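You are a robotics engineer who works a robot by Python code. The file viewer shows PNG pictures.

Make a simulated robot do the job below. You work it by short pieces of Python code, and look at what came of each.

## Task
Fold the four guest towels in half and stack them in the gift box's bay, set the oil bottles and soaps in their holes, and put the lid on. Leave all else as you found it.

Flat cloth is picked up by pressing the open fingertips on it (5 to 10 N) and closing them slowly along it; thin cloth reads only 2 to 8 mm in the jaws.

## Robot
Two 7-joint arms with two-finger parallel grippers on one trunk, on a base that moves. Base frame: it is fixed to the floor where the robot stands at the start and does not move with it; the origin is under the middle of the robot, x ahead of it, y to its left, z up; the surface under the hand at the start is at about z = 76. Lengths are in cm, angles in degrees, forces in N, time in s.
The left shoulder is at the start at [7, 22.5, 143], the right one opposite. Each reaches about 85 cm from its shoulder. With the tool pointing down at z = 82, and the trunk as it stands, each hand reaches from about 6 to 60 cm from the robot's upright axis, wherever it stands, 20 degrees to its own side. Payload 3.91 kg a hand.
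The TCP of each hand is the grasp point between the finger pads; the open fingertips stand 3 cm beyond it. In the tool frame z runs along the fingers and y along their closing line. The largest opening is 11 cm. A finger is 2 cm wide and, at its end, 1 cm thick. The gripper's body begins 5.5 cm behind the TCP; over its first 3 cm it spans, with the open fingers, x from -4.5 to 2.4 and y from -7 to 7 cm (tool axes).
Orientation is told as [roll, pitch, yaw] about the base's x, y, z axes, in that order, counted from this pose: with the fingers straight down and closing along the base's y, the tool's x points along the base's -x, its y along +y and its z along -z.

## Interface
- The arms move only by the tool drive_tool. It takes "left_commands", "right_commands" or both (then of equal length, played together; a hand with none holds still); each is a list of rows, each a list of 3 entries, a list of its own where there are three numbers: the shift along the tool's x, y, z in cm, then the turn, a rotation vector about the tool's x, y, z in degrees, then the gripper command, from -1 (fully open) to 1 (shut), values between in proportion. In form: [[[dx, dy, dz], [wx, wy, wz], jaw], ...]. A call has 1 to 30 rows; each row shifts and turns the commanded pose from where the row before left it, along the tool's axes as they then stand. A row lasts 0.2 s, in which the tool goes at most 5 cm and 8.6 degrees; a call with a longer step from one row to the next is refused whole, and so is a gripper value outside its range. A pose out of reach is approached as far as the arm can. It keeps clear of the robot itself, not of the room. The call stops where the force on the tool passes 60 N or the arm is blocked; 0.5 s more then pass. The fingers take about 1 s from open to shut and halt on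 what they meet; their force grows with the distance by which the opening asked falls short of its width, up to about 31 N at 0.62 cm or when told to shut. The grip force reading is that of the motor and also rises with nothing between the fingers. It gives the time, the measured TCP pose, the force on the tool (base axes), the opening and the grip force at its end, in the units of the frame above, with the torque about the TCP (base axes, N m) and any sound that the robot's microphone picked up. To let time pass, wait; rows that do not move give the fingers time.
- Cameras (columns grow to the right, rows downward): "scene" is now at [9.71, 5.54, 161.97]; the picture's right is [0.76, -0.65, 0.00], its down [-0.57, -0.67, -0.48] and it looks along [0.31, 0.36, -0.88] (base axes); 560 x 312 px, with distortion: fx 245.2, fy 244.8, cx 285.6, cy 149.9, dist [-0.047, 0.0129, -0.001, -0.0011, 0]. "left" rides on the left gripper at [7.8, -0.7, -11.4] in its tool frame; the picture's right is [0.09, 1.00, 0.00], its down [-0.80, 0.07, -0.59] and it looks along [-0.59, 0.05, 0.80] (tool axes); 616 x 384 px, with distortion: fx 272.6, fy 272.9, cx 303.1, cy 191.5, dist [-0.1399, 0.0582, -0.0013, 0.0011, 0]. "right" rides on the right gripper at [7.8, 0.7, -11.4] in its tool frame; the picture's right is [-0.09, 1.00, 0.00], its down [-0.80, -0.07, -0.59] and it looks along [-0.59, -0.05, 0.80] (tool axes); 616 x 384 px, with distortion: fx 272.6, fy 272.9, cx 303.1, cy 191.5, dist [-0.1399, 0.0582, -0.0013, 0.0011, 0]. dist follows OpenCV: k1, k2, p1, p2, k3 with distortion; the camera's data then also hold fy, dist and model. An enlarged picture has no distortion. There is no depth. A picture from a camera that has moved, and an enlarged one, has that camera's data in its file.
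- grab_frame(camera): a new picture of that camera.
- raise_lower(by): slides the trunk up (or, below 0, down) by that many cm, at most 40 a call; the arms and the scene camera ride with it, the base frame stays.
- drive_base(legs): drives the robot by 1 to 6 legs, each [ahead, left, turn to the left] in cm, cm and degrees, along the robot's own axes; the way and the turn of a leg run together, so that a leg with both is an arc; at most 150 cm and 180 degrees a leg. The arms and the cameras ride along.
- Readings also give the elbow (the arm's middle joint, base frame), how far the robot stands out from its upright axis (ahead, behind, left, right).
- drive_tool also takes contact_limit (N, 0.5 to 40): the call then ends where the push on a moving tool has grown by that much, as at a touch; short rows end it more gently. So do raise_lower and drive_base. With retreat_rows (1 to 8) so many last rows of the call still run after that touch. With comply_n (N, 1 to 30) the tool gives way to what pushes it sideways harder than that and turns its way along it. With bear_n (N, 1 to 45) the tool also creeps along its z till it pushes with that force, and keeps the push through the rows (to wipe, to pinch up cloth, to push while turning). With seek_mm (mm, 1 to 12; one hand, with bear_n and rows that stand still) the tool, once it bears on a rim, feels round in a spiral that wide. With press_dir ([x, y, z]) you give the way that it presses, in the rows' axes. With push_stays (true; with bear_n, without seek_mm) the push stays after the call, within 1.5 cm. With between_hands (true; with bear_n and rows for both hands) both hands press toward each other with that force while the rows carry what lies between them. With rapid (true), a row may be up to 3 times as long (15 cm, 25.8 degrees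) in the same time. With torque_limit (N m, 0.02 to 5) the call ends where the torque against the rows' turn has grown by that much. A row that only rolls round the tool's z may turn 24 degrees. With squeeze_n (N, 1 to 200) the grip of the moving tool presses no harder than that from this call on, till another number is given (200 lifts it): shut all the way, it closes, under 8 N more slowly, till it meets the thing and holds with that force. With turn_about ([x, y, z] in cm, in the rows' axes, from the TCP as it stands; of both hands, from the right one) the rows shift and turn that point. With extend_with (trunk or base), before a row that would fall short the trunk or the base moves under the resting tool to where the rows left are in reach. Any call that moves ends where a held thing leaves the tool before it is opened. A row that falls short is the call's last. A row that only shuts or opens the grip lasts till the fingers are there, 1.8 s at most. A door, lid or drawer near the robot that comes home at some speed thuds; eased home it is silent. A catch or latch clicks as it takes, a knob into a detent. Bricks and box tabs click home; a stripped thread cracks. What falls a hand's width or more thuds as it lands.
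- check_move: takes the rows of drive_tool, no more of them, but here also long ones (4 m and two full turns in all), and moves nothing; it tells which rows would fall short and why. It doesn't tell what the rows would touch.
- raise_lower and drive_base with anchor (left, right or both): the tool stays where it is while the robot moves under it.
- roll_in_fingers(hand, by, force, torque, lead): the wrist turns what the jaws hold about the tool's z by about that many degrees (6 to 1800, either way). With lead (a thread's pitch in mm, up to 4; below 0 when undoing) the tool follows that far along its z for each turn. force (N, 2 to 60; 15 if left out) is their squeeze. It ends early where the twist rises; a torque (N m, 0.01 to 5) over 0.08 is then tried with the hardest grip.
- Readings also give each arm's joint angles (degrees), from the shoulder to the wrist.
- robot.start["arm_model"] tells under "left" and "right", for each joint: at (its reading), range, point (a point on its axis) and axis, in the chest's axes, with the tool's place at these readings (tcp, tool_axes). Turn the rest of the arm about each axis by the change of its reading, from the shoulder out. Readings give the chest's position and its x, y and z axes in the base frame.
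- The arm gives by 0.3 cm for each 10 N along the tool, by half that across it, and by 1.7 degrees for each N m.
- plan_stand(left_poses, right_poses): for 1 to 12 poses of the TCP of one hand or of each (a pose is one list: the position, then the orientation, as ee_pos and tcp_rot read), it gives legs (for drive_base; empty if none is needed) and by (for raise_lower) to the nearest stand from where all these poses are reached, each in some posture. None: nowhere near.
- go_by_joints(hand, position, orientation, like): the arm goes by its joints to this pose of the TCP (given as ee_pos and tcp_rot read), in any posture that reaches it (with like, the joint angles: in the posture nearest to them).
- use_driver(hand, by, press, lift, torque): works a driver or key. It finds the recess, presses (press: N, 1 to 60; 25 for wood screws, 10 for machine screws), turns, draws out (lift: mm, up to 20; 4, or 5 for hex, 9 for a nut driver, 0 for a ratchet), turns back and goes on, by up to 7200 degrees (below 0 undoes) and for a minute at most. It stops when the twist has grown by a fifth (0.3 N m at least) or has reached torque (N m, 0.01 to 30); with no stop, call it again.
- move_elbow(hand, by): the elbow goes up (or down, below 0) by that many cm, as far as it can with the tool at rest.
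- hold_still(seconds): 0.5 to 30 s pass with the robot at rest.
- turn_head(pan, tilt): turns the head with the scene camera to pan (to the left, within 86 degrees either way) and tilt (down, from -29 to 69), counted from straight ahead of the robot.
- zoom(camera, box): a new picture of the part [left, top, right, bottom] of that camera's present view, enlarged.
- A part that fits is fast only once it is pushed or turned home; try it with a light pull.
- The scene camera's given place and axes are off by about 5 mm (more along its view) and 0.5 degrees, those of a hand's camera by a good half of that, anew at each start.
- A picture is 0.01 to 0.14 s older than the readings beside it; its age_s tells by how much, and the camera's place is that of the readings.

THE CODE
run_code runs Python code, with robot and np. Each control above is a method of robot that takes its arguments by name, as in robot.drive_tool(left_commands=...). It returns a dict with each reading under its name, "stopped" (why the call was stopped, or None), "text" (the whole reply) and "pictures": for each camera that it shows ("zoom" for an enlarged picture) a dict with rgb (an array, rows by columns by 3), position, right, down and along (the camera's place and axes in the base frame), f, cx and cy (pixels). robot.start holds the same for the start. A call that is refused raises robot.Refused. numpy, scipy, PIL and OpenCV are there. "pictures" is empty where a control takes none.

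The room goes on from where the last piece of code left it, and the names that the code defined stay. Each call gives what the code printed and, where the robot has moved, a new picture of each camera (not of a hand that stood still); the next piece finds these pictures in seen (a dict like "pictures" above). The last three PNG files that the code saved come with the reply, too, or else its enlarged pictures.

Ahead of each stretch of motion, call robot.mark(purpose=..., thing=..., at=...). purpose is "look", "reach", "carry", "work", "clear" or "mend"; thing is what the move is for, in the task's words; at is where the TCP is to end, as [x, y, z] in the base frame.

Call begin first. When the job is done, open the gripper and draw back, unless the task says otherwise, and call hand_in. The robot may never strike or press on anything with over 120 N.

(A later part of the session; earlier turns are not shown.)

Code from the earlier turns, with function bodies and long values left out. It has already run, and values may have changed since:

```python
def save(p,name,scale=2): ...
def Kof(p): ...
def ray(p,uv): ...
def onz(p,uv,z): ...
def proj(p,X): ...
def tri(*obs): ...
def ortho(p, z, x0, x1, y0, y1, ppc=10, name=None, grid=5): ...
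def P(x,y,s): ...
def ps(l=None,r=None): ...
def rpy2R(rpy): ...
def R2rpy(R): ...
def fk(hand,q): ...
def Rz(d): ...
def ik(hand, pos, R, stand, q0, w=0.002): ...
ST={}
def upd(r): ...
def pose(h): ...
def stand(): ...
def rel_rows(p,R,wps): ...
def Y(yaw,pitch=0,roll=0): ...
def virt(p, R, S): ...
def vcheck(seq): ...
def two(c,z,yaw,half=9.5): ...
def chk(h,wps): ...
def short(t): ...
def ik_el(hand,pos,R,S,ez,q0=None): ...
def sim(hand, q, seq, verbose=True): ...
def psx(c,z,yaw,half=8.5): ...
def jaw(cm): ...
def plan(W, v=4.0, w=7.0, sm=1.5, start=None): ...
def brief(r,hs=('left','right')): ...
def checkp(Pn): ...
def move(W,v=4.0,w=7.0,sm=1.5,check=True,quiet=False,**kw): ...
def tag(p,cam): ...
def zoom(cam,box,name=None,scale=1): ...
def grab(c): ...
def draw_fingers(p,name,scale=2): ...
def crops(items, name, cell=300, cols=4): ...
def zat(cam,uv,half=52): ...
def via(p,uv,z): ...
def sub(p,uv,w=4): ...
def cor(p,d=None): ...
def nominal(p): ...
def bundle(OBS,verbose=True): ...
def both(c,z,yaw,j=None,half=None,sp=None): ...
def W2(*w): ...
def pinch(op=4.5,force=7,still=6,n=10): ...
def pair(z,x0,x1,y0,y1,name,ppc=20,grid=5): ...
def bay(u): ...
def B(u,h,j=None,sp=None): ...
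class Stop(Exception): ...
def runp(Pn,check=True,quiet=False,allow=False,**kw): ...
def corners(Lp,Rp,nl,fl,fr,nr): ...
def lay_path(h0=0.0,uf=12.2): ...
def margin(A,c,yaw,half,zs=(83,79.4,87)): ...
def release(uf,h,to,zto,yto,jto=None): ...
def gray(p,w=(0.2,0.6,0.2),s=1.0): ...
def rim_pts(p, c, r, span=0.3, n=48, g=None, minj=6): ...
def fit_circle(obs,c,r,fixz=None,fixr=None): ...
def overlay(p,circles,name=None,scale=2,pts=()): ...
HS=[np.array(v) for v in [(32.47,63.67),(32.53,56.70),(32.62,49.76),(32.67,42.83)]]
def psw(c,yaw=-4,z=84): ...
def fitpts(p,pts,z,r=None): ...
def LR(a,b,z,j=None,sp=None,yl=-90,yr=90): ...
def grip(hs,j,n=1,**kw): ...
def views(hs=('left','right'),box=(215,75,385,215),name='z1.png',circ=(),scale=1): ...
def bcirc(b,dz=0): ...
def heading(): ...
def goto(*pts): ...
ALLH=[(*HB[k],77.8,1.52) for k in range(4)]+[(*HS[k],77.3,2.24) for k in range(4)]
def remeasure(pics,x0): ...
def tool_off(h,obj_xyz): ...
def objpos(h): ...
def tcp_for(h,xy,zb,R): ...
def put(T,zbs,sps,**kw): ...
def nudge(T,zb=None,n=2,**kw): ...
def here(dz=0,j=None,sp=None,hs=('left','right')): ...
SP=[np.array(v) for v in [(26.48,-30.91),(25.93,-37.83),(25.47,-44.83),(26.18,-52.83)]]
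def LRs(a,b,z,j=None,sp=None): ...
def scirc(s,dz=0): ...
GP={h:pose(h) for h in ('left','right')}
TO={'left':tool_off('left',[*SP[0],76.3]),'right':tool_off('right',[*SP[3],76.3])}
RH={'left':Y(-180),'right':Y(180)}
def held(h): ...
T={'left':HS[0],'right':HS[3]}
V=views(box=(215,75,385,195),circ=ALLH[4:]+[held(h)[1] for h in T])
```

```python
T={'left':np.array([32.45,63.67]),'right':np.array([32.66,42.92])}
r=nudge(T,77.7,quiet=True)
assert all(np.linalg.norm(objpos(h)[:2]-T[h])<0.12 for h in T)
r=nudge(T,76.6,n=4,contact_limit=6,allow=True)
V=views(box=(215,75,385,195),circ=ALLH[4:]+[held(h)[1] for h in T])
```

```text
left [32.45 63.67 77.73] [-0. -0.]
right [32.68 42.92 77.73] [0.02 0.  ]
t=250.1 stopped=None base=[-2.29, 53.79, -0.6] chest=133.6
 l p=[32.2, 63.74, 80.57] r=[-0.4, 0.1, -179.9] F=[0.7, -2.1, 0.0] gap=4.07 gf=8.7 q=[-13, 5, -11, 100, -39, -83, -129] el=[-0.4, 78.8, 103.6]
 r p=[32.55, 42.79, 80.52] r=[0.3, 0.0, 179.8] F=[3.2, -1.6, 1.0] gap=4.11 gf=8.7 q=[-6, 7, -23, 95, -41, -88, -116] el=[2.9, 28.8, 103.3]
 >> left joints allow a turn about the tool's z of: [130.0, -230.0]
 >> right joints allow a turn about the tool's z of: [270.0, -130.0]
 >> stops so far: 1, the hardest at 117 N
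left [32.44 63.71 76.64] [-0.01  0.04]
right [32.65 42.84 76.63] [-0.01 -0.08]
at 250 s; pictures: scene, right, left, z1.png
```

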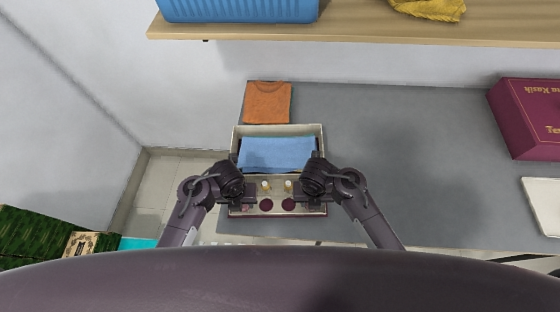

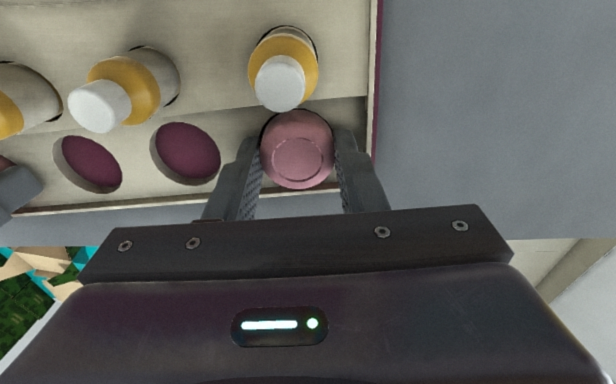

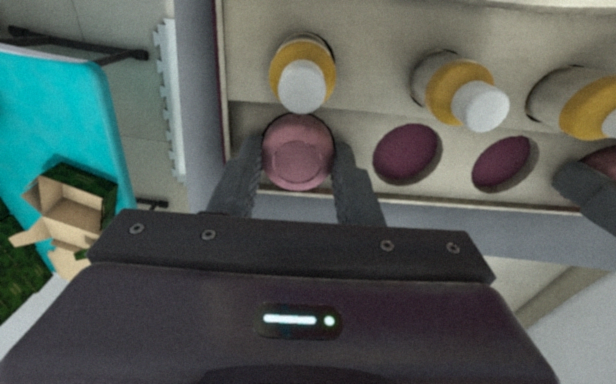

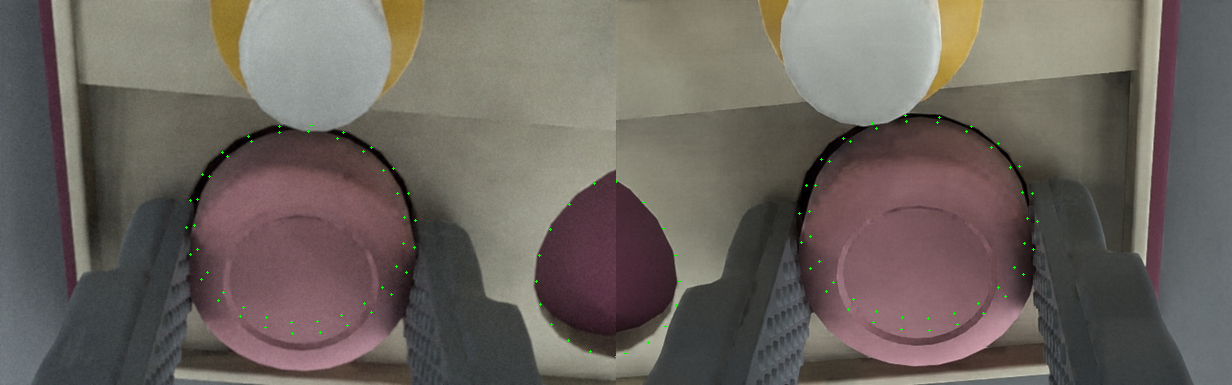

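```python
robot.mark(purpose="clear", thing="two outer soaps", at=[32.2,39.3,87])
r=grip(('left','right'),jaw(4.75),n=2)
r=move(W2(here(3.2,sp=1.3),LRs((32.6,57.3),(32.2,39.3),87.0,jaw(5.6),sp=2.5)),sm=1.5)
V=views(box=(130,10,470,215),name='z2.png',circ=[(*HS[k],78.7,1.33) for k in (0,3)])
SP[1]=np.array([25.92,-37.9])
C=stand(); A2=[-9,-41.4+4.7,0,133.2]
def LRz(a,za,b,zb,jl=None,jr=None,sp=None):
    e=() if sp is None else (sp,)
    return (np.r_[a[:2],za],Y(-180),jl)+e,(np.r_[b[:2],zb],Y(180),jr)+e
seq=[(A2,)+tuple(x[:2] for x in w) for w in (LRz(SP[1],87,SP[1]+[0,-18],87),LRz(SP[1],80.1,SP[1]+[0,-18],85),LRz(SP[1],85,SP[1]+[0,-18],85),LRz(SP[2]+[0,18],86,SP[2],85),LRz(SP[2]+[0,18],86,SP[2],80.1),LRz(SP[2]+[0,18],87,SP[2],87))]
t=short(vcheck(seq)); print(t)
assert 'short' not in t
robot.mark(purpose="reach", thing="two inner soaps", at=[*SP[1],80.1])
r=goto((-9,-41.4))
V=views(box=(150,40,400,190),circ=scirc(SP[1])+scirc(SP[2]))
```

```text
t=251.1 stopped=None base=[-2.29, 53.79, -0.6] chest=133.6
 l p=[32.18, 63.73, 80.52] r=[-0.2, 0.2, -179.9] F=[0.2, -1.5, 0.5] gap=4.77 gf=0.1 q=[-13, 5, -10, 100, -39, -83, -129] el=[-0.4, 78.8, 103.6]
 r p=[32.5, 42.82, 80.52] r=[0.4, 0.0, 179.8] F=[2.9, -1.7, 1.4] gap=4.77 gf=0.0 q=[-6, 7, -24, 95, -41, -88, -116] el=[3.0, 28.7, 103.3]
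 >> left joints allow a turn about the tool's z of: [130.0, -230.0]
 >> right joints allow a turn about the tool's z of: [270.0, -130.0]
 >> stops so far: 1, the hardest at 117 N
t=253.5 stopped=None base=[-2.29, 53.79, -0.6] chest=133.6
 l p=[32.66, 57.33, 87.09] r=[-0.4, 0.2, -179.8] F=[0.4, -1.9, -1.2] gap=5.51 gf=0.1 q=[-12, -3, -16, 106, -38, -96, -126] el=[0.4, 74.5, 103.5]
 r p=[32.25, 39.38, 87.04] r=[0.1, 0.0, -179.9] F=[0.4, -0.1, -1.2] gap=5.59 gf=0.1 q=[-13, -4, -9, 109, -49, -100, -124] el=[-0.4, 33.8, 103.6]
 >> left joints allow a turn about the tool's z of: [60.0, -140.0]
 >> right joints allow a turn about the tool's z of: [130.0, -40.0]
 >> stops so far: 1, the hardest at 117 N
every row is in reach
t=259.4 stopped=None base=[-9.63, -41.84, -0.4] chest=133.2
 l p=[26.29, -38.13, 86.93] r=[0.2, -0.4, 180.0] F=[0.3, -1.9, 0.4] gap=5.51 gf=0.1 q=[-8, -3, -22, 103, -37, -99, -122] el=[-4.3, -21.5, 103.3]
 r p=[25.92, -55.98, 86.9] r=[0.0, 0.2, -179.6] F=[1.4, -1.3, 1.3] gap=5.59 gf=0.1 q=[-15, -7, 0, 111, -51, -99, -132] el=[-7.8, -60.5, 103.9]
 >> stops so far: 1, the hardest at 117 N
[-8.84, -41.61, 133.18] [[1.0, -0.0048, -0.0023], [0.0048, 1.0, -0.0004], [0.0023, 0.0004, 1.0]]
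at 259 s; pictures: scene, right, left, z2.png, z1.png
```

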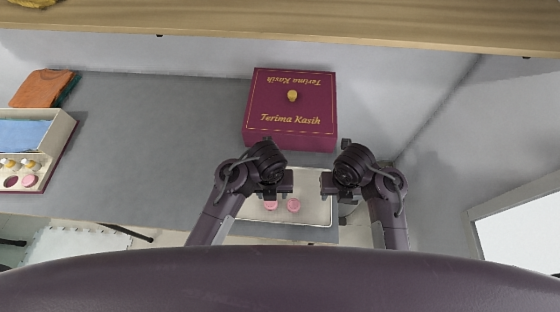

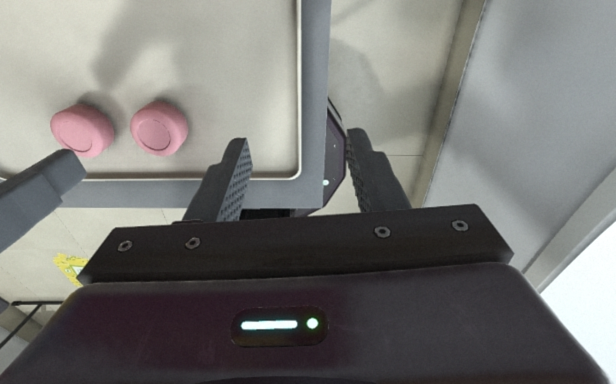

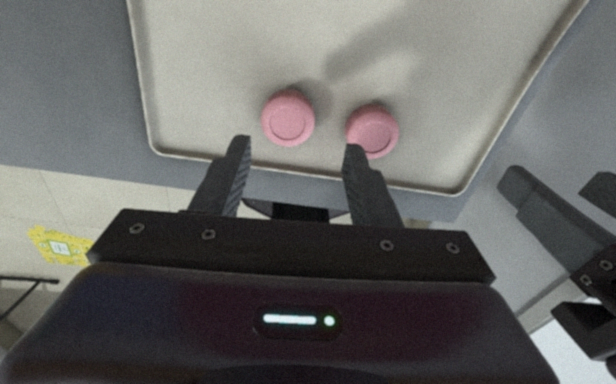

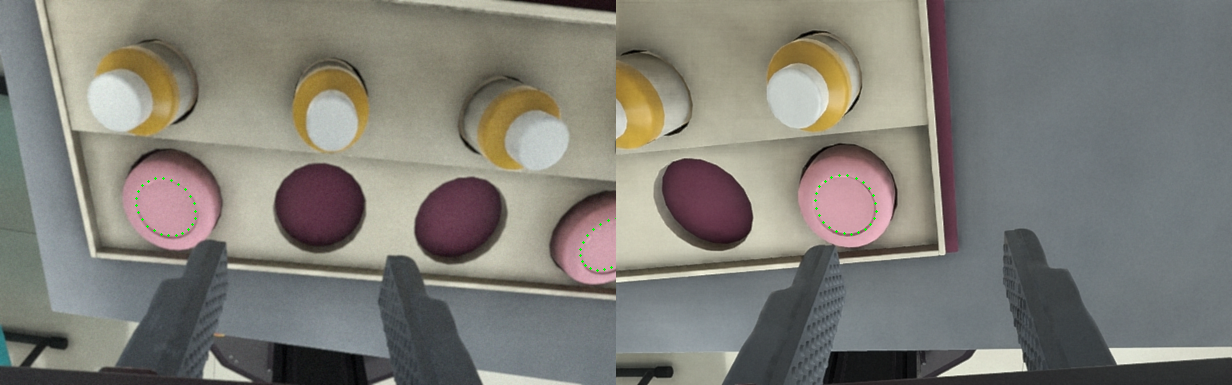

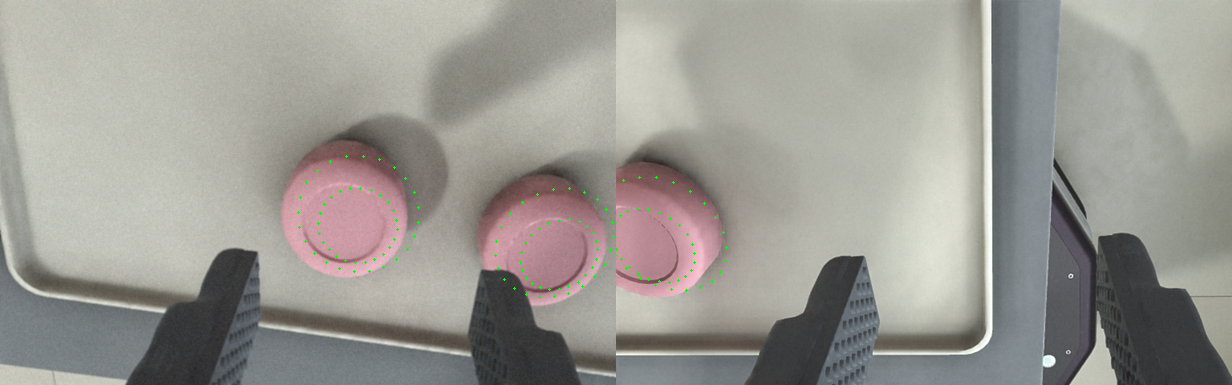

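```python
Zl=zoom('left',[245,75,415,180],'z1.png',2); Zr=zoom('right',[40,75,210,180],'z2.png',2)
print(onz(cor(V['left']),(345,222),78.7),onz(cor(V['left']),(543,254),78.7))
print(ST['left_ee_pos'],Zl['position'],pose('left')[1].T@(Zl['position']-pose('left')[0]))
```

```text
[ 26.03 -37.47  78.7 ] [ 25.48 -44.28  78.7 ]
[26.29, -38.13, 86.93] [ 34.17 -37.45  98.29] [  7.8   -0.64 -11.42]
at 259 s; pictures: z1.png, z2.png
```

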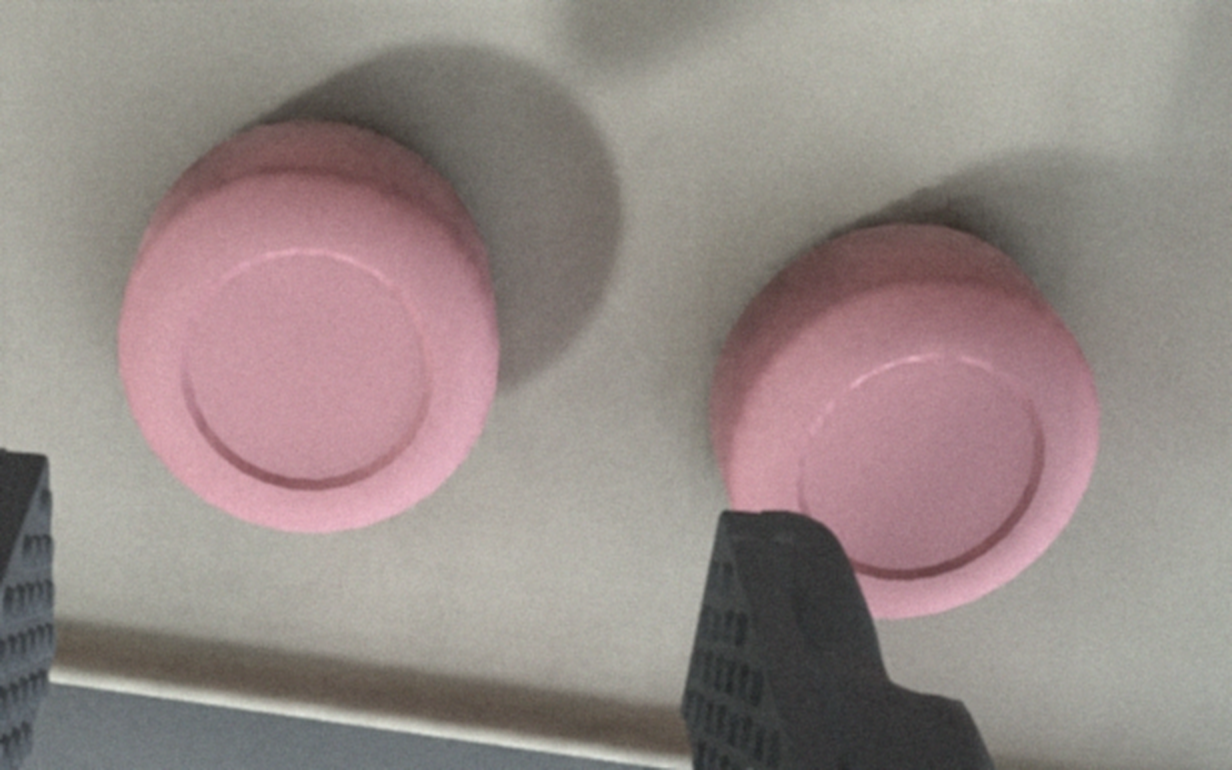

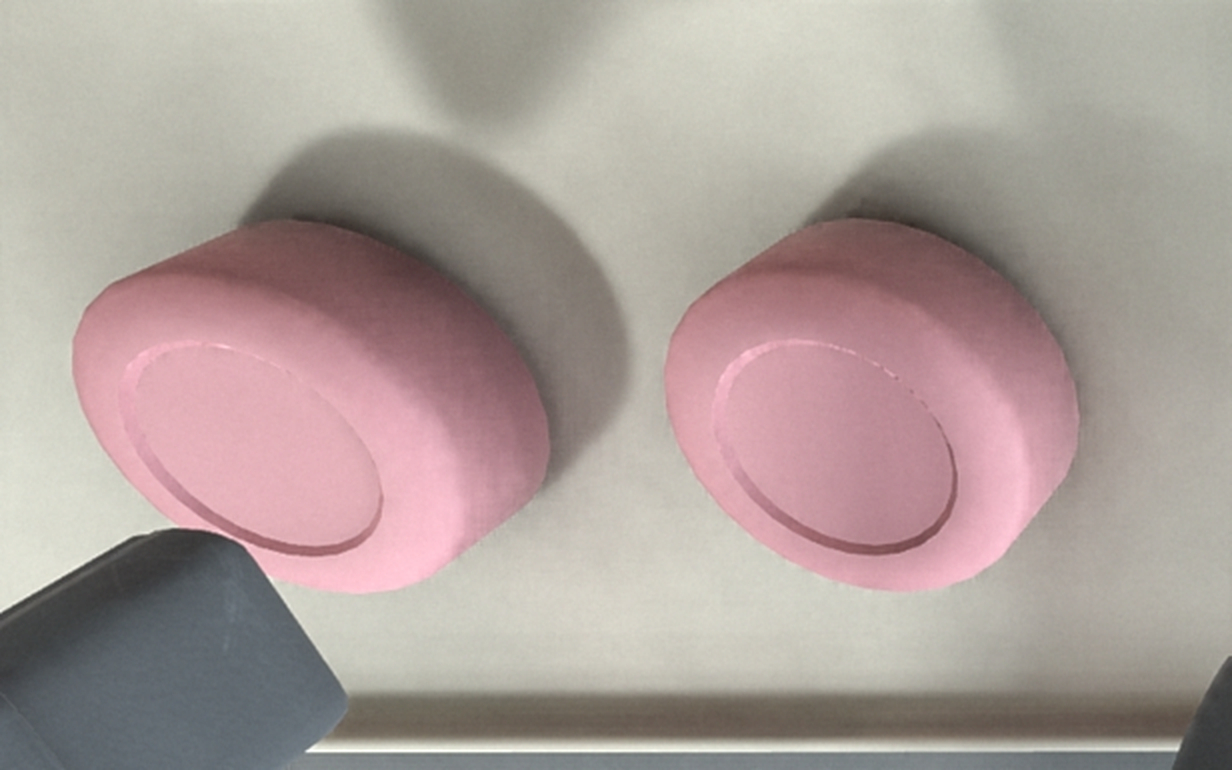

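```python
a=tri((cor(Zl),P(307,370,2)),(cor(Zr),P(252,449,2))); b=tri((cor(Zl),P(921,467,2)),(cor(Zr),P(835,447,2))); print(a,b)
SP[1]=onz(cor(Zl),P(307,370,2),78.7)[:2]; SP[2]=(onz(cor(Zl),P(921,467,2),78.7)[:2]+onz(cor(Zr),P(835,447,2),78.7)[:2])/2; print(SP[1],SP[2])
def one(h,xy,zs,sps,j=None,**kw):
    return move({h:[(np.r_[xy[:2],z],RH[h],j,s) for z,s in zip(zs,sps)]},**kw)
r=one('left',SP[1]+[0.1,0.1],[83.5,81.3,80.1],[1.6,1.2,0.6],jaw(5.6))
print(pose('left')[0][:2]-SP[1]); assert np.abs(pose('left')[0][:2]-SP[1]).max()<0.5
robot.mark(purpose="reach", thing="third soap (grip)", at=[*SP[1],80.1])
r=grip(('left',),1.0,n=2,squeeze_n=10); assert 3.8<ST['left_finger_gap']<4.4
GP['left']=pose('left'); TO['left']=tool_off('left',[*SP[1],76.3]); print(TO['left']); TO['left'][1]=0.05
robot.mark(purpose="reach", thing="last soap", at=[*SP[2],80.1])
pr=pose('right')[0]
r=move(W2(LRz(SP[1],84.5,pr,pr[2],sp=1.3),LRz(SP[2]+[0.5,18],86.5,SP[2],84.5,sp=2.5),LRz(SP[2]+[0.5,18],86.5,SP[2],81.3,sp=1.2),LRz(SP[2]+[0.5,18],86.5,SP[2],80.1,sp=0.6)),sm=1.5)
print(pose('right')[0][:2]-SP[2])
V=views(box=(205,65,395,215),circ=scirc(SP[2])+held('left'))
```

```text
(array([ 26.13, -37.44,  78.89]), [0.06, 0.06]) (array([ 25.61, -44.34,  78.92]), [0.06, 0.06])
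[ 25.99 -37.43] [ 25.52 -44.32]
t=262.2 stopped=None base=[-9.63, -41.85, -0.4] chest=133.2
 l p=[25.9, -37.36, 80.18] r=[0.1, 0.1, 179.9] F=[-0.4, -1.7, 0.2] gap=5.51 gf=0.0 q=[-5, 5, -27, 94, -35, -86, -117] el=[-2.9, -17.5, 103.2]
 >> left joints allow a turn about the tool's z of: [170.0, -230.0]
 >> stops so far: 1, the hardest at 117 N
[-0.09  0.07]
t=264.3 stopped=None base=[-9.63, -41.85, -0.4] chest=133.2
 l p=[25.91, -37.42, 80.26] r=[0.0, -0.2, 179.9] F=[0.2, -0.4, 2.4] gap=4.07 gf=8.9 q=[-5, 5, -27, 94, -35, -87, -117] el=[-2.8, -17.7, 103.2]
 >> left joints allow a turn about the tool's z of: [170.0, -230.0]
 >> stops so far: 1, the hardest at 117 N
[0.09 0.01 3.96]
t=268.3 stopped=None base=[-9.63, -41.85, -0.4] chest=133.2
 l p=[25.98, -26.29, 86.43] r=[0.0, 0.2, 179.9] F=[-0.2, -2.3, -1.3] gap=4.07 gf=8.9 q=[-16, -5, 0, 111, -45, -97, -137] el=[-8.2, -22.0, 103.9]
 r p=[25.36, -44.49, 80.25] r=[0.0, 0.1, 179.9] F=[0.1, -1.5, -0.8] gap=5.59 gf=0.1 q=[-2, 5, -30, 92, -42, -86, -108] el=[-1.8, -65.7, 103.2]
 >> left joints allow a turn about the tool's z of: [40.0, -150.0]
 >> right joints allow a turn about the tool's z of: [240.0, -180.0]
 >> stops so far: 1, the hardest at 117 N
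[-0.16 -0.17]
at 268 s; pictures: scene, right, left, z1.png
```

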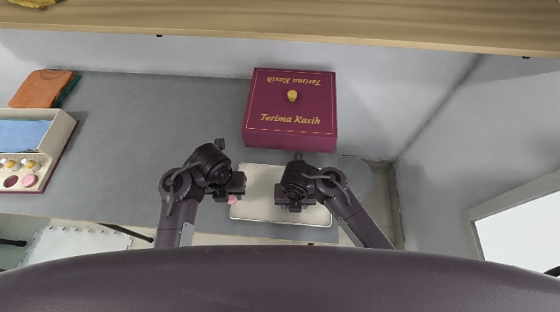

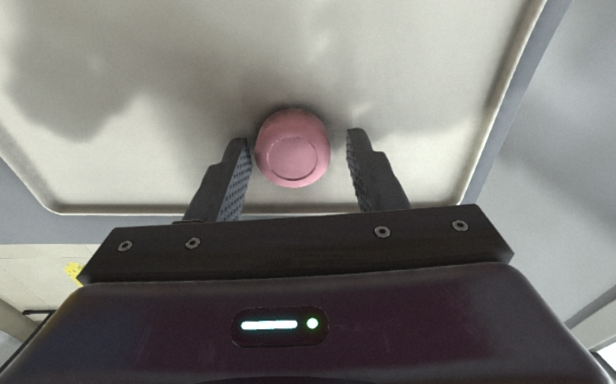

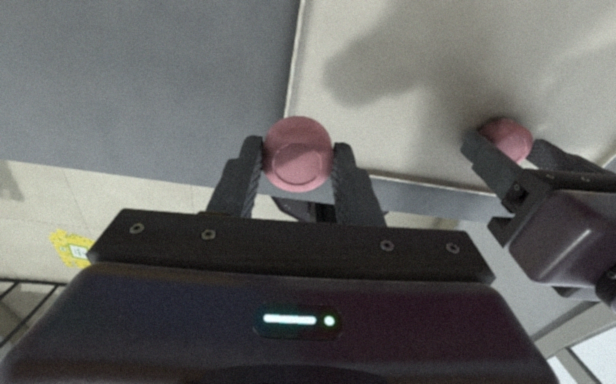

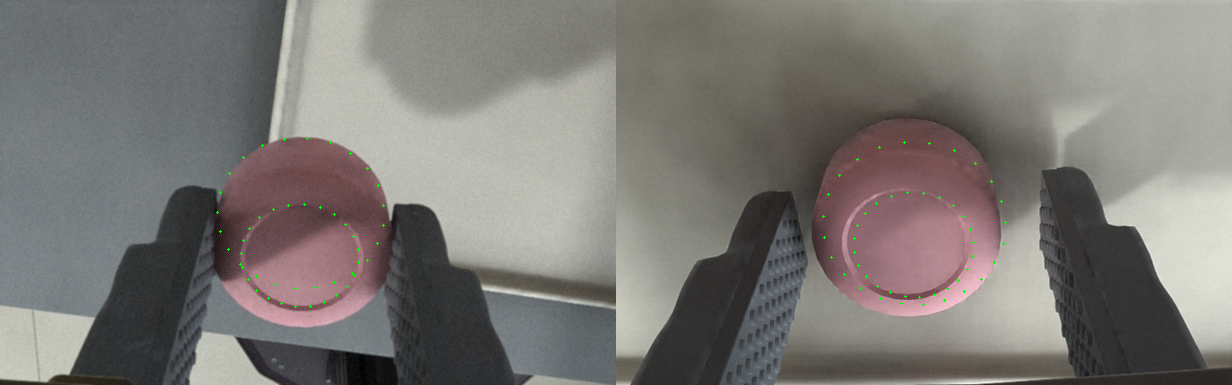

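```python
robot.mark(purpose="reach", thing="last soap (grip)", at=[*SP[2],80.1])
r=grip(('right',),1.0,n=2,squeeze_n=10); assert 3.8<ST['right_finger_gap']<4.4
GP['right']=pose('right'); TO['right']=tool_off('right',[*SP[2],76.3]); TO['right'][1]=-0.07; TO['right'][0]+=0.08
robot.mark(purpose="carry", thing="two inner soaps to their holes", at=[*HS[1],87])
pl=pose('left')[0]
r=move(W2(LRz(pl,pl[2],SP[2],83,sp=1.3),LRz((26.3,-38.0),87.2,(26.3,-56.0),87.2,sp=2.6)),sm=1.5)
V=views(box=(225,90,375,200),name='z3.png',circ=held('left')+held('right'))
r=goto((-3.3,55.0))
V=views(box=(130,10,470,215),name='z2.png',circ=ALLH)
for x in ALLH[5:7]: print(np.round(x,2),remeasure(V.values(),x))
print([objpos(h) for h in TO])
```

```text
t=270.3 stopped=None base=[-9.63, -41.85, -0.4] chest=133.2
 r p=[25.38, -44.47, 80.27] r=[0.1, -0.1, 179.9] F=[-0.2, -1.7, 0.6] gap=4.07 gf=8.5 q=[-2, 4, -30, 92, -43, -86, -108] el=[-1.8, -65.4, 103.2]
 >> right joints allow a turn about the tool's z of: [240.0, -180.0]
 >> stops so far: 1, the hardest at 117 N
t=273.2 stopped=None base=[-9.63, -41.85, -0.4] chest=133.2
 l p=[26.37, -38.03, 87.24] r=[0.1, 0.1, -179.7] F=[1.2, -1.4, -1.2] gap=4.07 gf=9.0 q=[-8, -4, -21, 104, -40, -100, -119] el=[-4.3, -21.8, 103.3]
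 r p=[26.32, -55.96, 87.14] r=[-0.1, 0.3, 180.0] F=[1.9, -1.0, -1.7] gap=4.07 gf=9.0 q=[-14, -8, 1, 110, -54, -100, -130] el=[-7.3, -59.9, 103.9]
 >> left joints allow a turn about the tool's z of: [50.0, -120.0]
 >> right joints allow a turn about the tool's z of: [140.0, -10.0]
 >> stops so far: 1, the hardest at 117 N
t=279.0 stopped=None base=[-2.4, 55.54, -0.3] chest=133.6
 l p=[32.84, 59.04, 87.32] r=[-0.5, 0.3, -179.9] F=[0.7, -2.2, -0.9] gap=4.07 gf=9.0 q=[-11, -4, -14, 106, -42, -97, -124] el=[0.5, 75.6, 103.5]
 r p=[32.7, 40.83, 87.25] r=[-0.2, 0.1, 179.9] F=[0.0, -1.9, -0.4] gap=4.07 gf=8.5 q=[-12, -3, -9, 109, -45, -100, -128] el=[-0.4, 35.2, 103.5]
 >> stops so far: 1, the hardest at 117 N
[-2.31, 50.58, 133.57] [[1.0, -0.0086, -0.0026], [0.0087, 0.9993, 0.0375], [0.0022, -0.0375, 0.9993]]
[32.53 56.7  77.3   2.24] [('l', [-0.06, -0.02], 31), ('r', [0.13, 0.04], 18)]
[32.62 49.76 77.3   2.24] [('l', [-0.11, -0.07], 48), ('r', [0.05, 0.06], 48)]
[array([32.95, 59.02, 83.36]), array([32.94, 40.91, 83.28])]
at 279 s; pictures: scene, right, left, z3.png, z2.png
```

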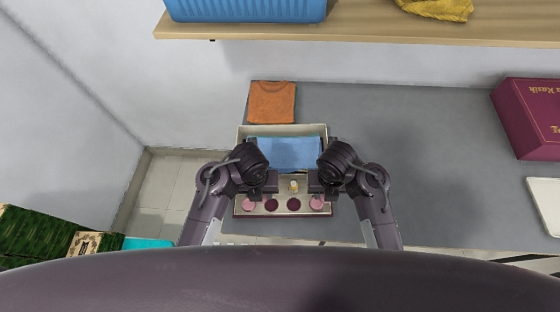

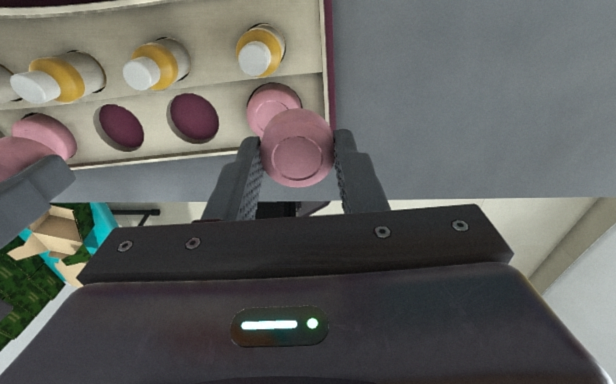

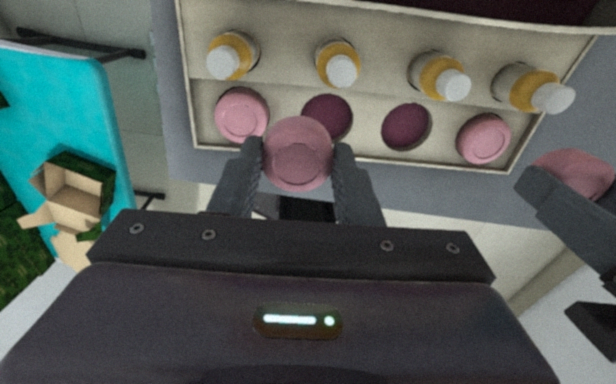

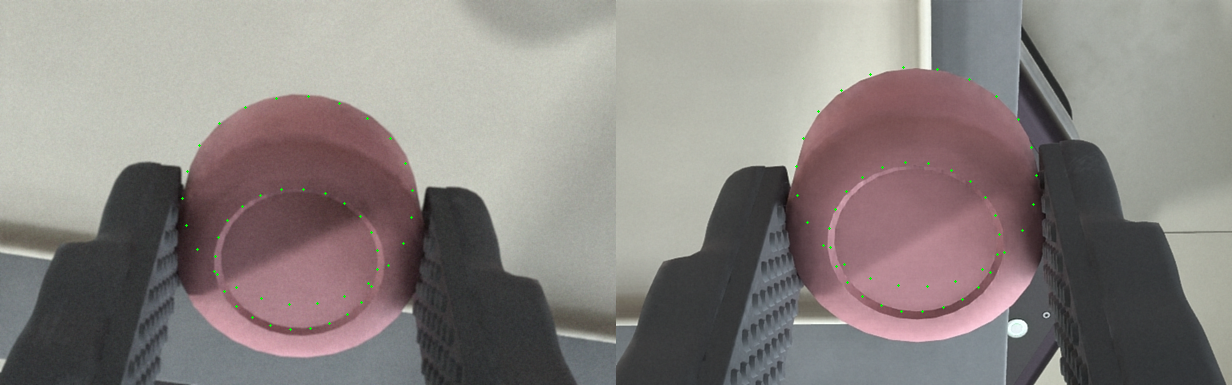

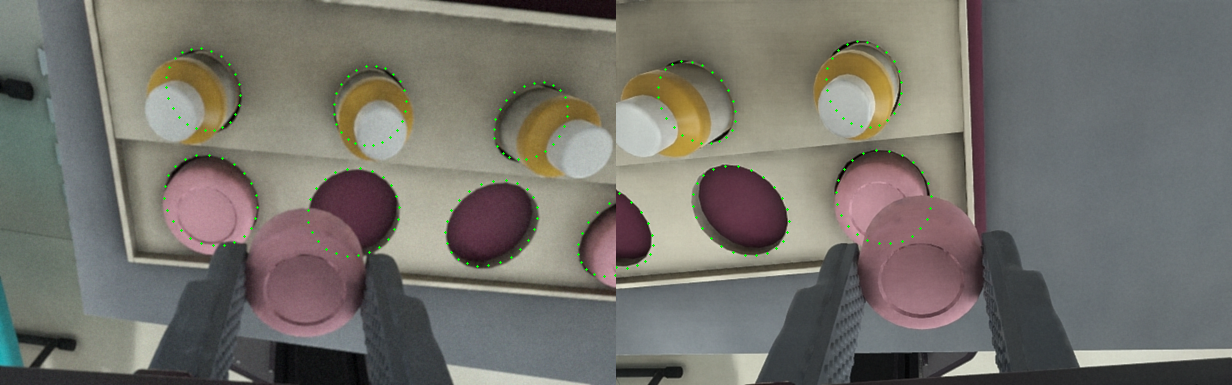

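```python
TO['right'][0]-=0.05
T={'left':np.array([32.48,56.68])}
tl=lambda z: tcp_for('left',T['left']+[0.15,-0.3],z,RH['left'])
pr=pose('right')[0]+[0,-1.8,0]
r=move(W2(*[LRz(tl(z),tl(z)[2],pr,pr[2],sp=s) for z,s in ((81.5,1.3),(79.3,1.2),(78.0,0.6))]),sm=1.5)
print(objpos('left'),objpos('left')[:2]-T['left'])
if np.linalg.norm(objpos('left')[:2]-T['left'])>0.09: r=nudge(T,77.7,quiet=True)
V=views(hs=('left',),box=(215,75,385,195),circ=ALLH[4:]+[held('left')[1]],scale=2)
```

```text
t=281.6 stopped=None base=[-2.4, 55.54, -0.3] chest=133.6
 l p=[32.31, 56.86, 81.91] r=[-0.5, 0.2, -180.0] F=[1.9, -0.7, 0.1] gap=4.07 gf=9.2 q=[-6, 3, -24, 96, -41, -87, -115] el=[3.0, 79.0, 103.2]
 r p=[32.47, 39.2, 87.09] r=[0.4, -0.1, 180.0] F=[1.6, -1.4, -0.9] gap=4.07 gf=8.3 q=[-14, -3, -7, 110, -46, -100, -130] el=[-0.8, 35.0, 103.6]
 >> left joints allow a turn about the tool's z of: [100.0, -360.0]
 >> right joints allow a turn about the tool's z of: [130.0, -40.0]
 >> stops so far: 1, the hardest at 117 N
[32.42 56.84 77.95] [-0.06  0.16]
left [32.49 56.6  77.74] [ 0.01 -0.08]
at 282 s; pictures: scene, right, left, z1.png
```

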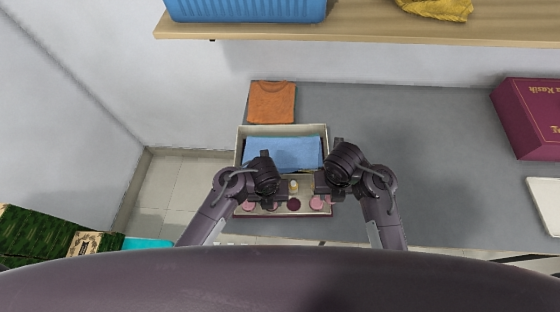

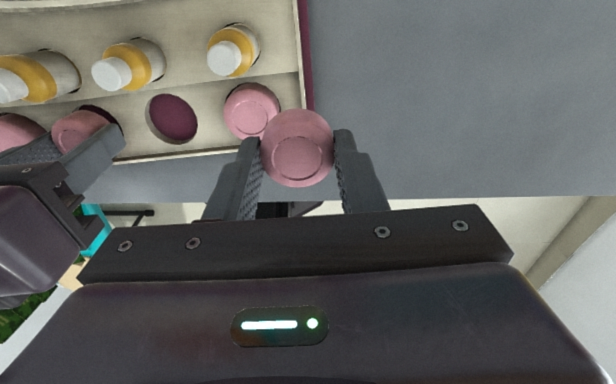

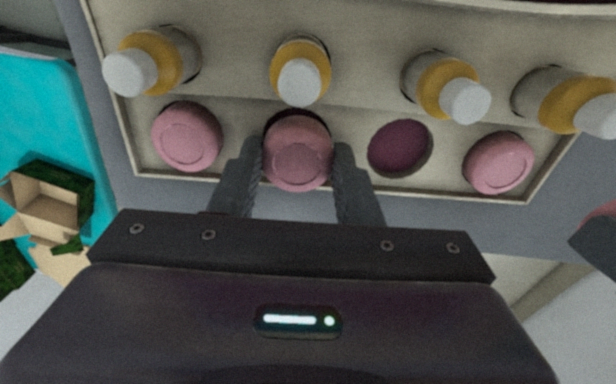

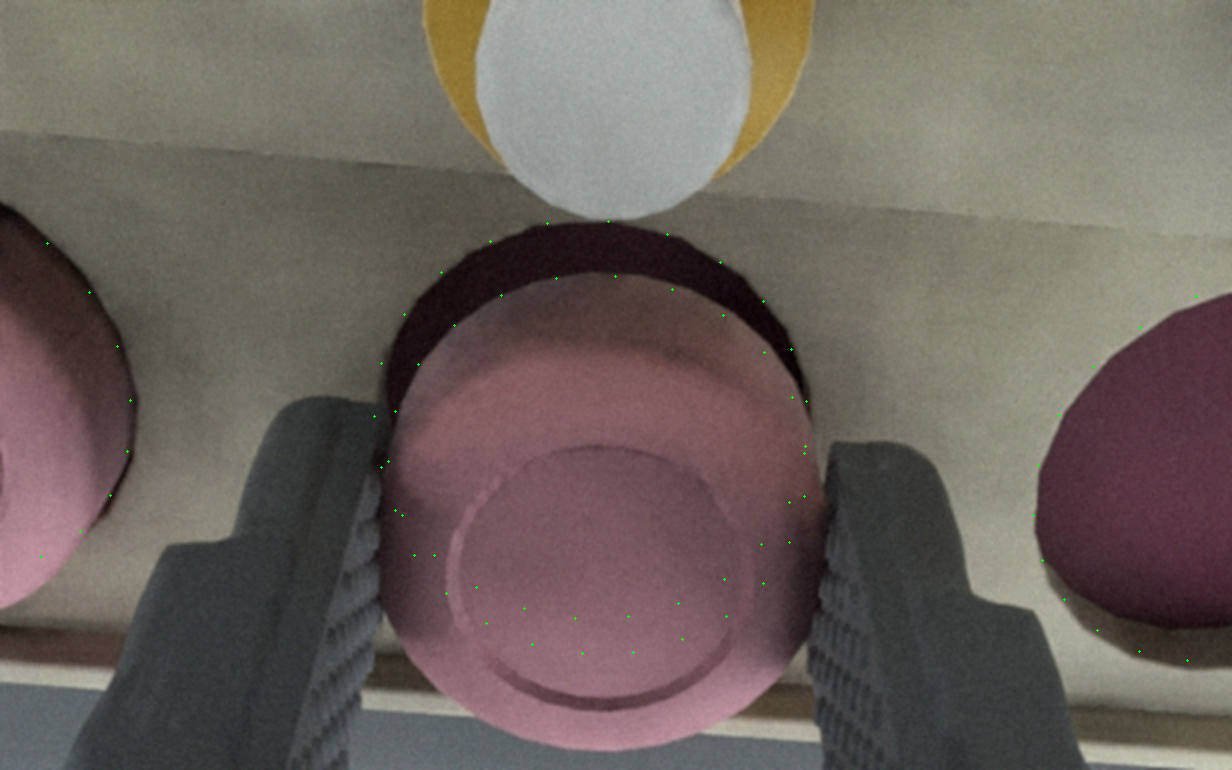

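```python
T={'left':np.array([32.48,56.63])}
r=nudge(T,76.6,n=4,contact_limit=6)
robot.mark(purpose="clear", thing="third soap", at=[36,74.5,88.5])
r=grip(('left',),jaw(4.75),n=2)
robot.mark(purpose="carry", thing="last soap to its hole", at=[*HS[2],80.5])
T={'right':np.array([32.66,49.83])}
tr=lambda z: tcp_for('right',T['right']+[0.1,0.0],z,RH['right'])
pl=pose('left')[0]; pr=pose('right')[0]; park=(np.array([35.8,74.5,88.5]),Y(-160),jaw(4.75))
W={'left':[(pl+[0,0,3.5],Y(-180),None,1.3),(np.array([32.5,66,87.5]),Y(-172),None,2.6),park+(2.6,),park,park],
   'right':[(pr,RH['right'],None),(np.r_[tr(83)[0],46,pr[2]],RH['right'],None,2.6),(tr(81.8),RH['right'],None,2),(tr(79.3),RH['right'],None,1.2),(tr(78.0),RH['right'],None,0.6)]}
r=move(W,sm=1.5)
print(objpos('right'),objpos('right')[:2]-T['right'])
if np.linalg.norm(objpos('right')[:2]-T['right'])>0.09: r=nudge(T,77.7,quiet=True)
V=views(hs=('right',),box=(215,75,385,195),circ=ALLH[4:]+[held('right')[1]],scale=2)
```

```text
t=283.4 stopped=None base=[-2.4, 55.54, -0.3] chest=133.6
 l p=[32.46, 56.65, 80.5] r=[-0.4, 0.2, 180.0] F=[-0.9, -2.4, -0.1] gap=4.07 gf=9.3 q=[-5, 5, -26, 93, -40, -84, -113] el=[3.9, 79.7, 103.2]
 >> left joints allow a turn about the tool's z of: [180.0, -220.0]
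 >> stops so far: 1, the hardest at 117 N
left [32.57 56.63 76.54] [ 0.09 -0.  ]
t=284.4 stopped=None base=[-2.4, 55.54, -0.3] chest=133.6
 l p=[32.41, 56.64, 80.5] r=[-0.3, 0.4, 179.9] F=[0.0, -1.9, 0.3] gap=4.77 gf=0.0 q=[-5, 5, -26, 93, -40, -84, -113] el=[3.8, 79.8, 103.2]
 >> left joints allow a turn about the tool's z of: [180.0, -220.0]
 >> stops so far: 1, the hardest at 117 N
t=288.7 stopped=None base=[-2.4, 55.54, -0.3] chest=133.6
 l p=[35.81, 74.61, 88.43] r=[-0.1, -0.4, -159.8] F=[-0.6, -1.0, -0.7] gap=4.77 gf=0.1 q=[-10, -10, 14, 109, -33, -99, -142] el=[1.1, 73.4, 103.7]
 r p=[32.62, 49.72, 81.92] r=[0.2, 0.1, 180.0] F=[1.6, -1.5, -0.9] gap=4.07 gf=8.6 q=[-2, 3, -30, 93, -38, -91, -112] el=[4.9, 32.4, 103.1]
 >> left joints allow a turn about the tool's z of: [0.0, -140.0]
 >> right joints allow a turn about the tool's z of: [360.0, -90.0]
 >> stops so far: 1, the hardest at 117 N
[32.8  49.78 77.95] [ 0.14 -0.05]
right [32.63 49.85 77.74] [-0.03  0.02]
at 289 s; pictures: scene, right, left, z1.png
```

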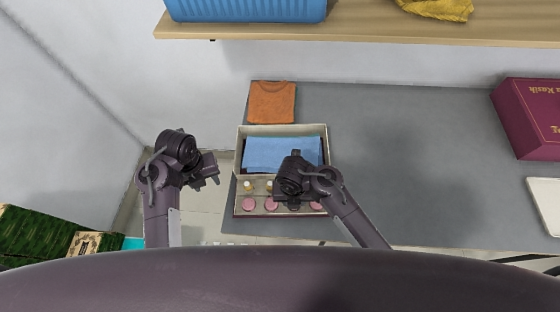

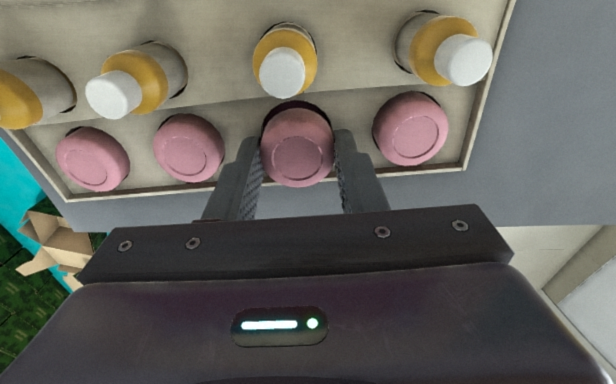

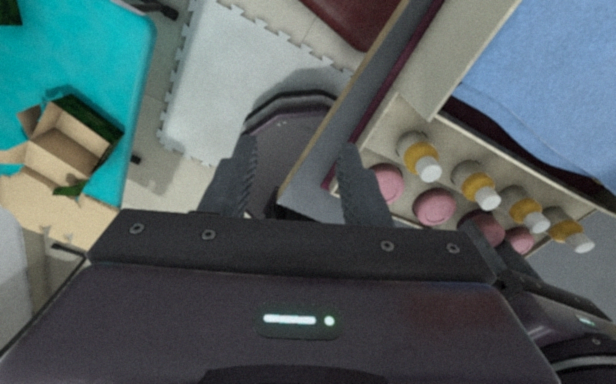

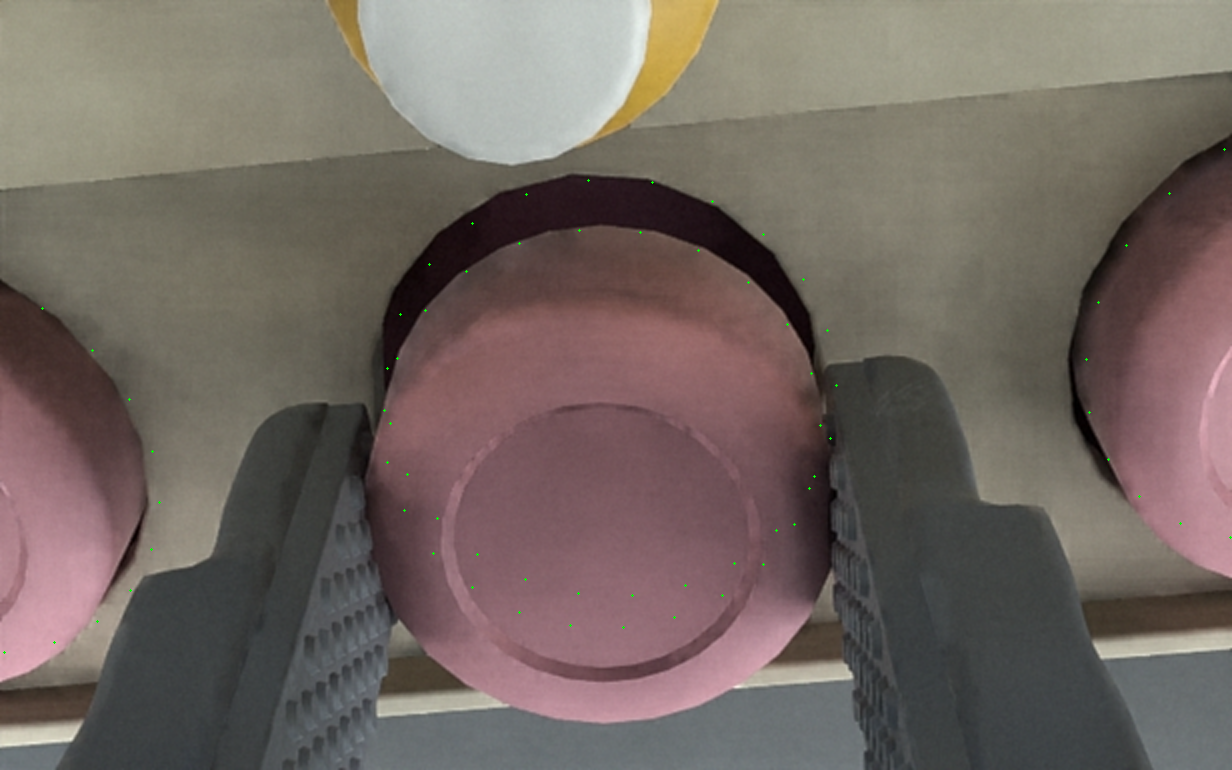

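```python
T={'right':np.array([32.65,49.88])}
r=nudge(T,76.6,n=4,contact_limit=6)
robot.mark(purpose="clear", thing="last soap", at=[39,33,91.5])
r=grip(('right',),jaw(4.75),n=2)
pr=pose('right')[0]
r=move({'right':[(pr+[0,0,3.5],Y(180),None,1.3),(np.array([33,45,89.5]),Y(172),None,2.6),(np.array([39,33.2,91.8]),Y(140),jaw(5.0),3.2)]},sm=1.5)
ZF=zoom('scene',[220,115,345,225],'z1.png',2)
ZFl=zoom('left',[300,0,616,260],'z2.png',2)
```

```text
t=290.4 stopped=None base=[-2.4, 55.54, -0.3] chest=133.6
 r p=[32.47, 49.85, 80.59] r=[0.2, 0.1, 179.9] F=[2.0, -3.0, -0.9] gap=4.07 gf=8.9 q=[-1, 4, -32, 91, -37, -88, -111] el=[5.3, 31.8, 103.1]
 >> right joints allow a turn about the tool's z of: [230.0, -170.0]
 >> stops so far: 1, the hardest at 117 N
right [32.65 49.91 76.62] [0.   0.03]
t=291.4 stopped=None base=[-2.4, 55.54, -0.3] chest=133.6
 r p=[32.51, 49.79, 80.52] r=[-0.1, 0.2, 179.9] F=[2.6, -3.3, -1.5] gap=4.77 gf=0.0 q=[-1, 5, -32, 91, -37, -88, -111] el=[5.3, 31.6, 103.1]
 >> right joints allow a turn about the tool's z of: [230.0, -170.0]
 >> stops so far: 1, the hardest at 117 N
t=295.0 stopped=None base=[-2.4, 55.54, -0.3] chest=133.6
 r p=[39.0, 33.24, 91.77] r=[0.0, -0.4, 140.2] F=[0.2, 0.2, 0.3] gap=5.07 gf=0.1 q=[-3, -8, 4, 109, -32, -108, -114] el=[4.6, 36.99, 103.4]
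 >> right joints allow a turn about the tool's z of: [90.0, -20.0]
 >> stops so far: 1, the hardest at 117 N
at 295 s; pictures: scene, right, z1.png, z2.png
```

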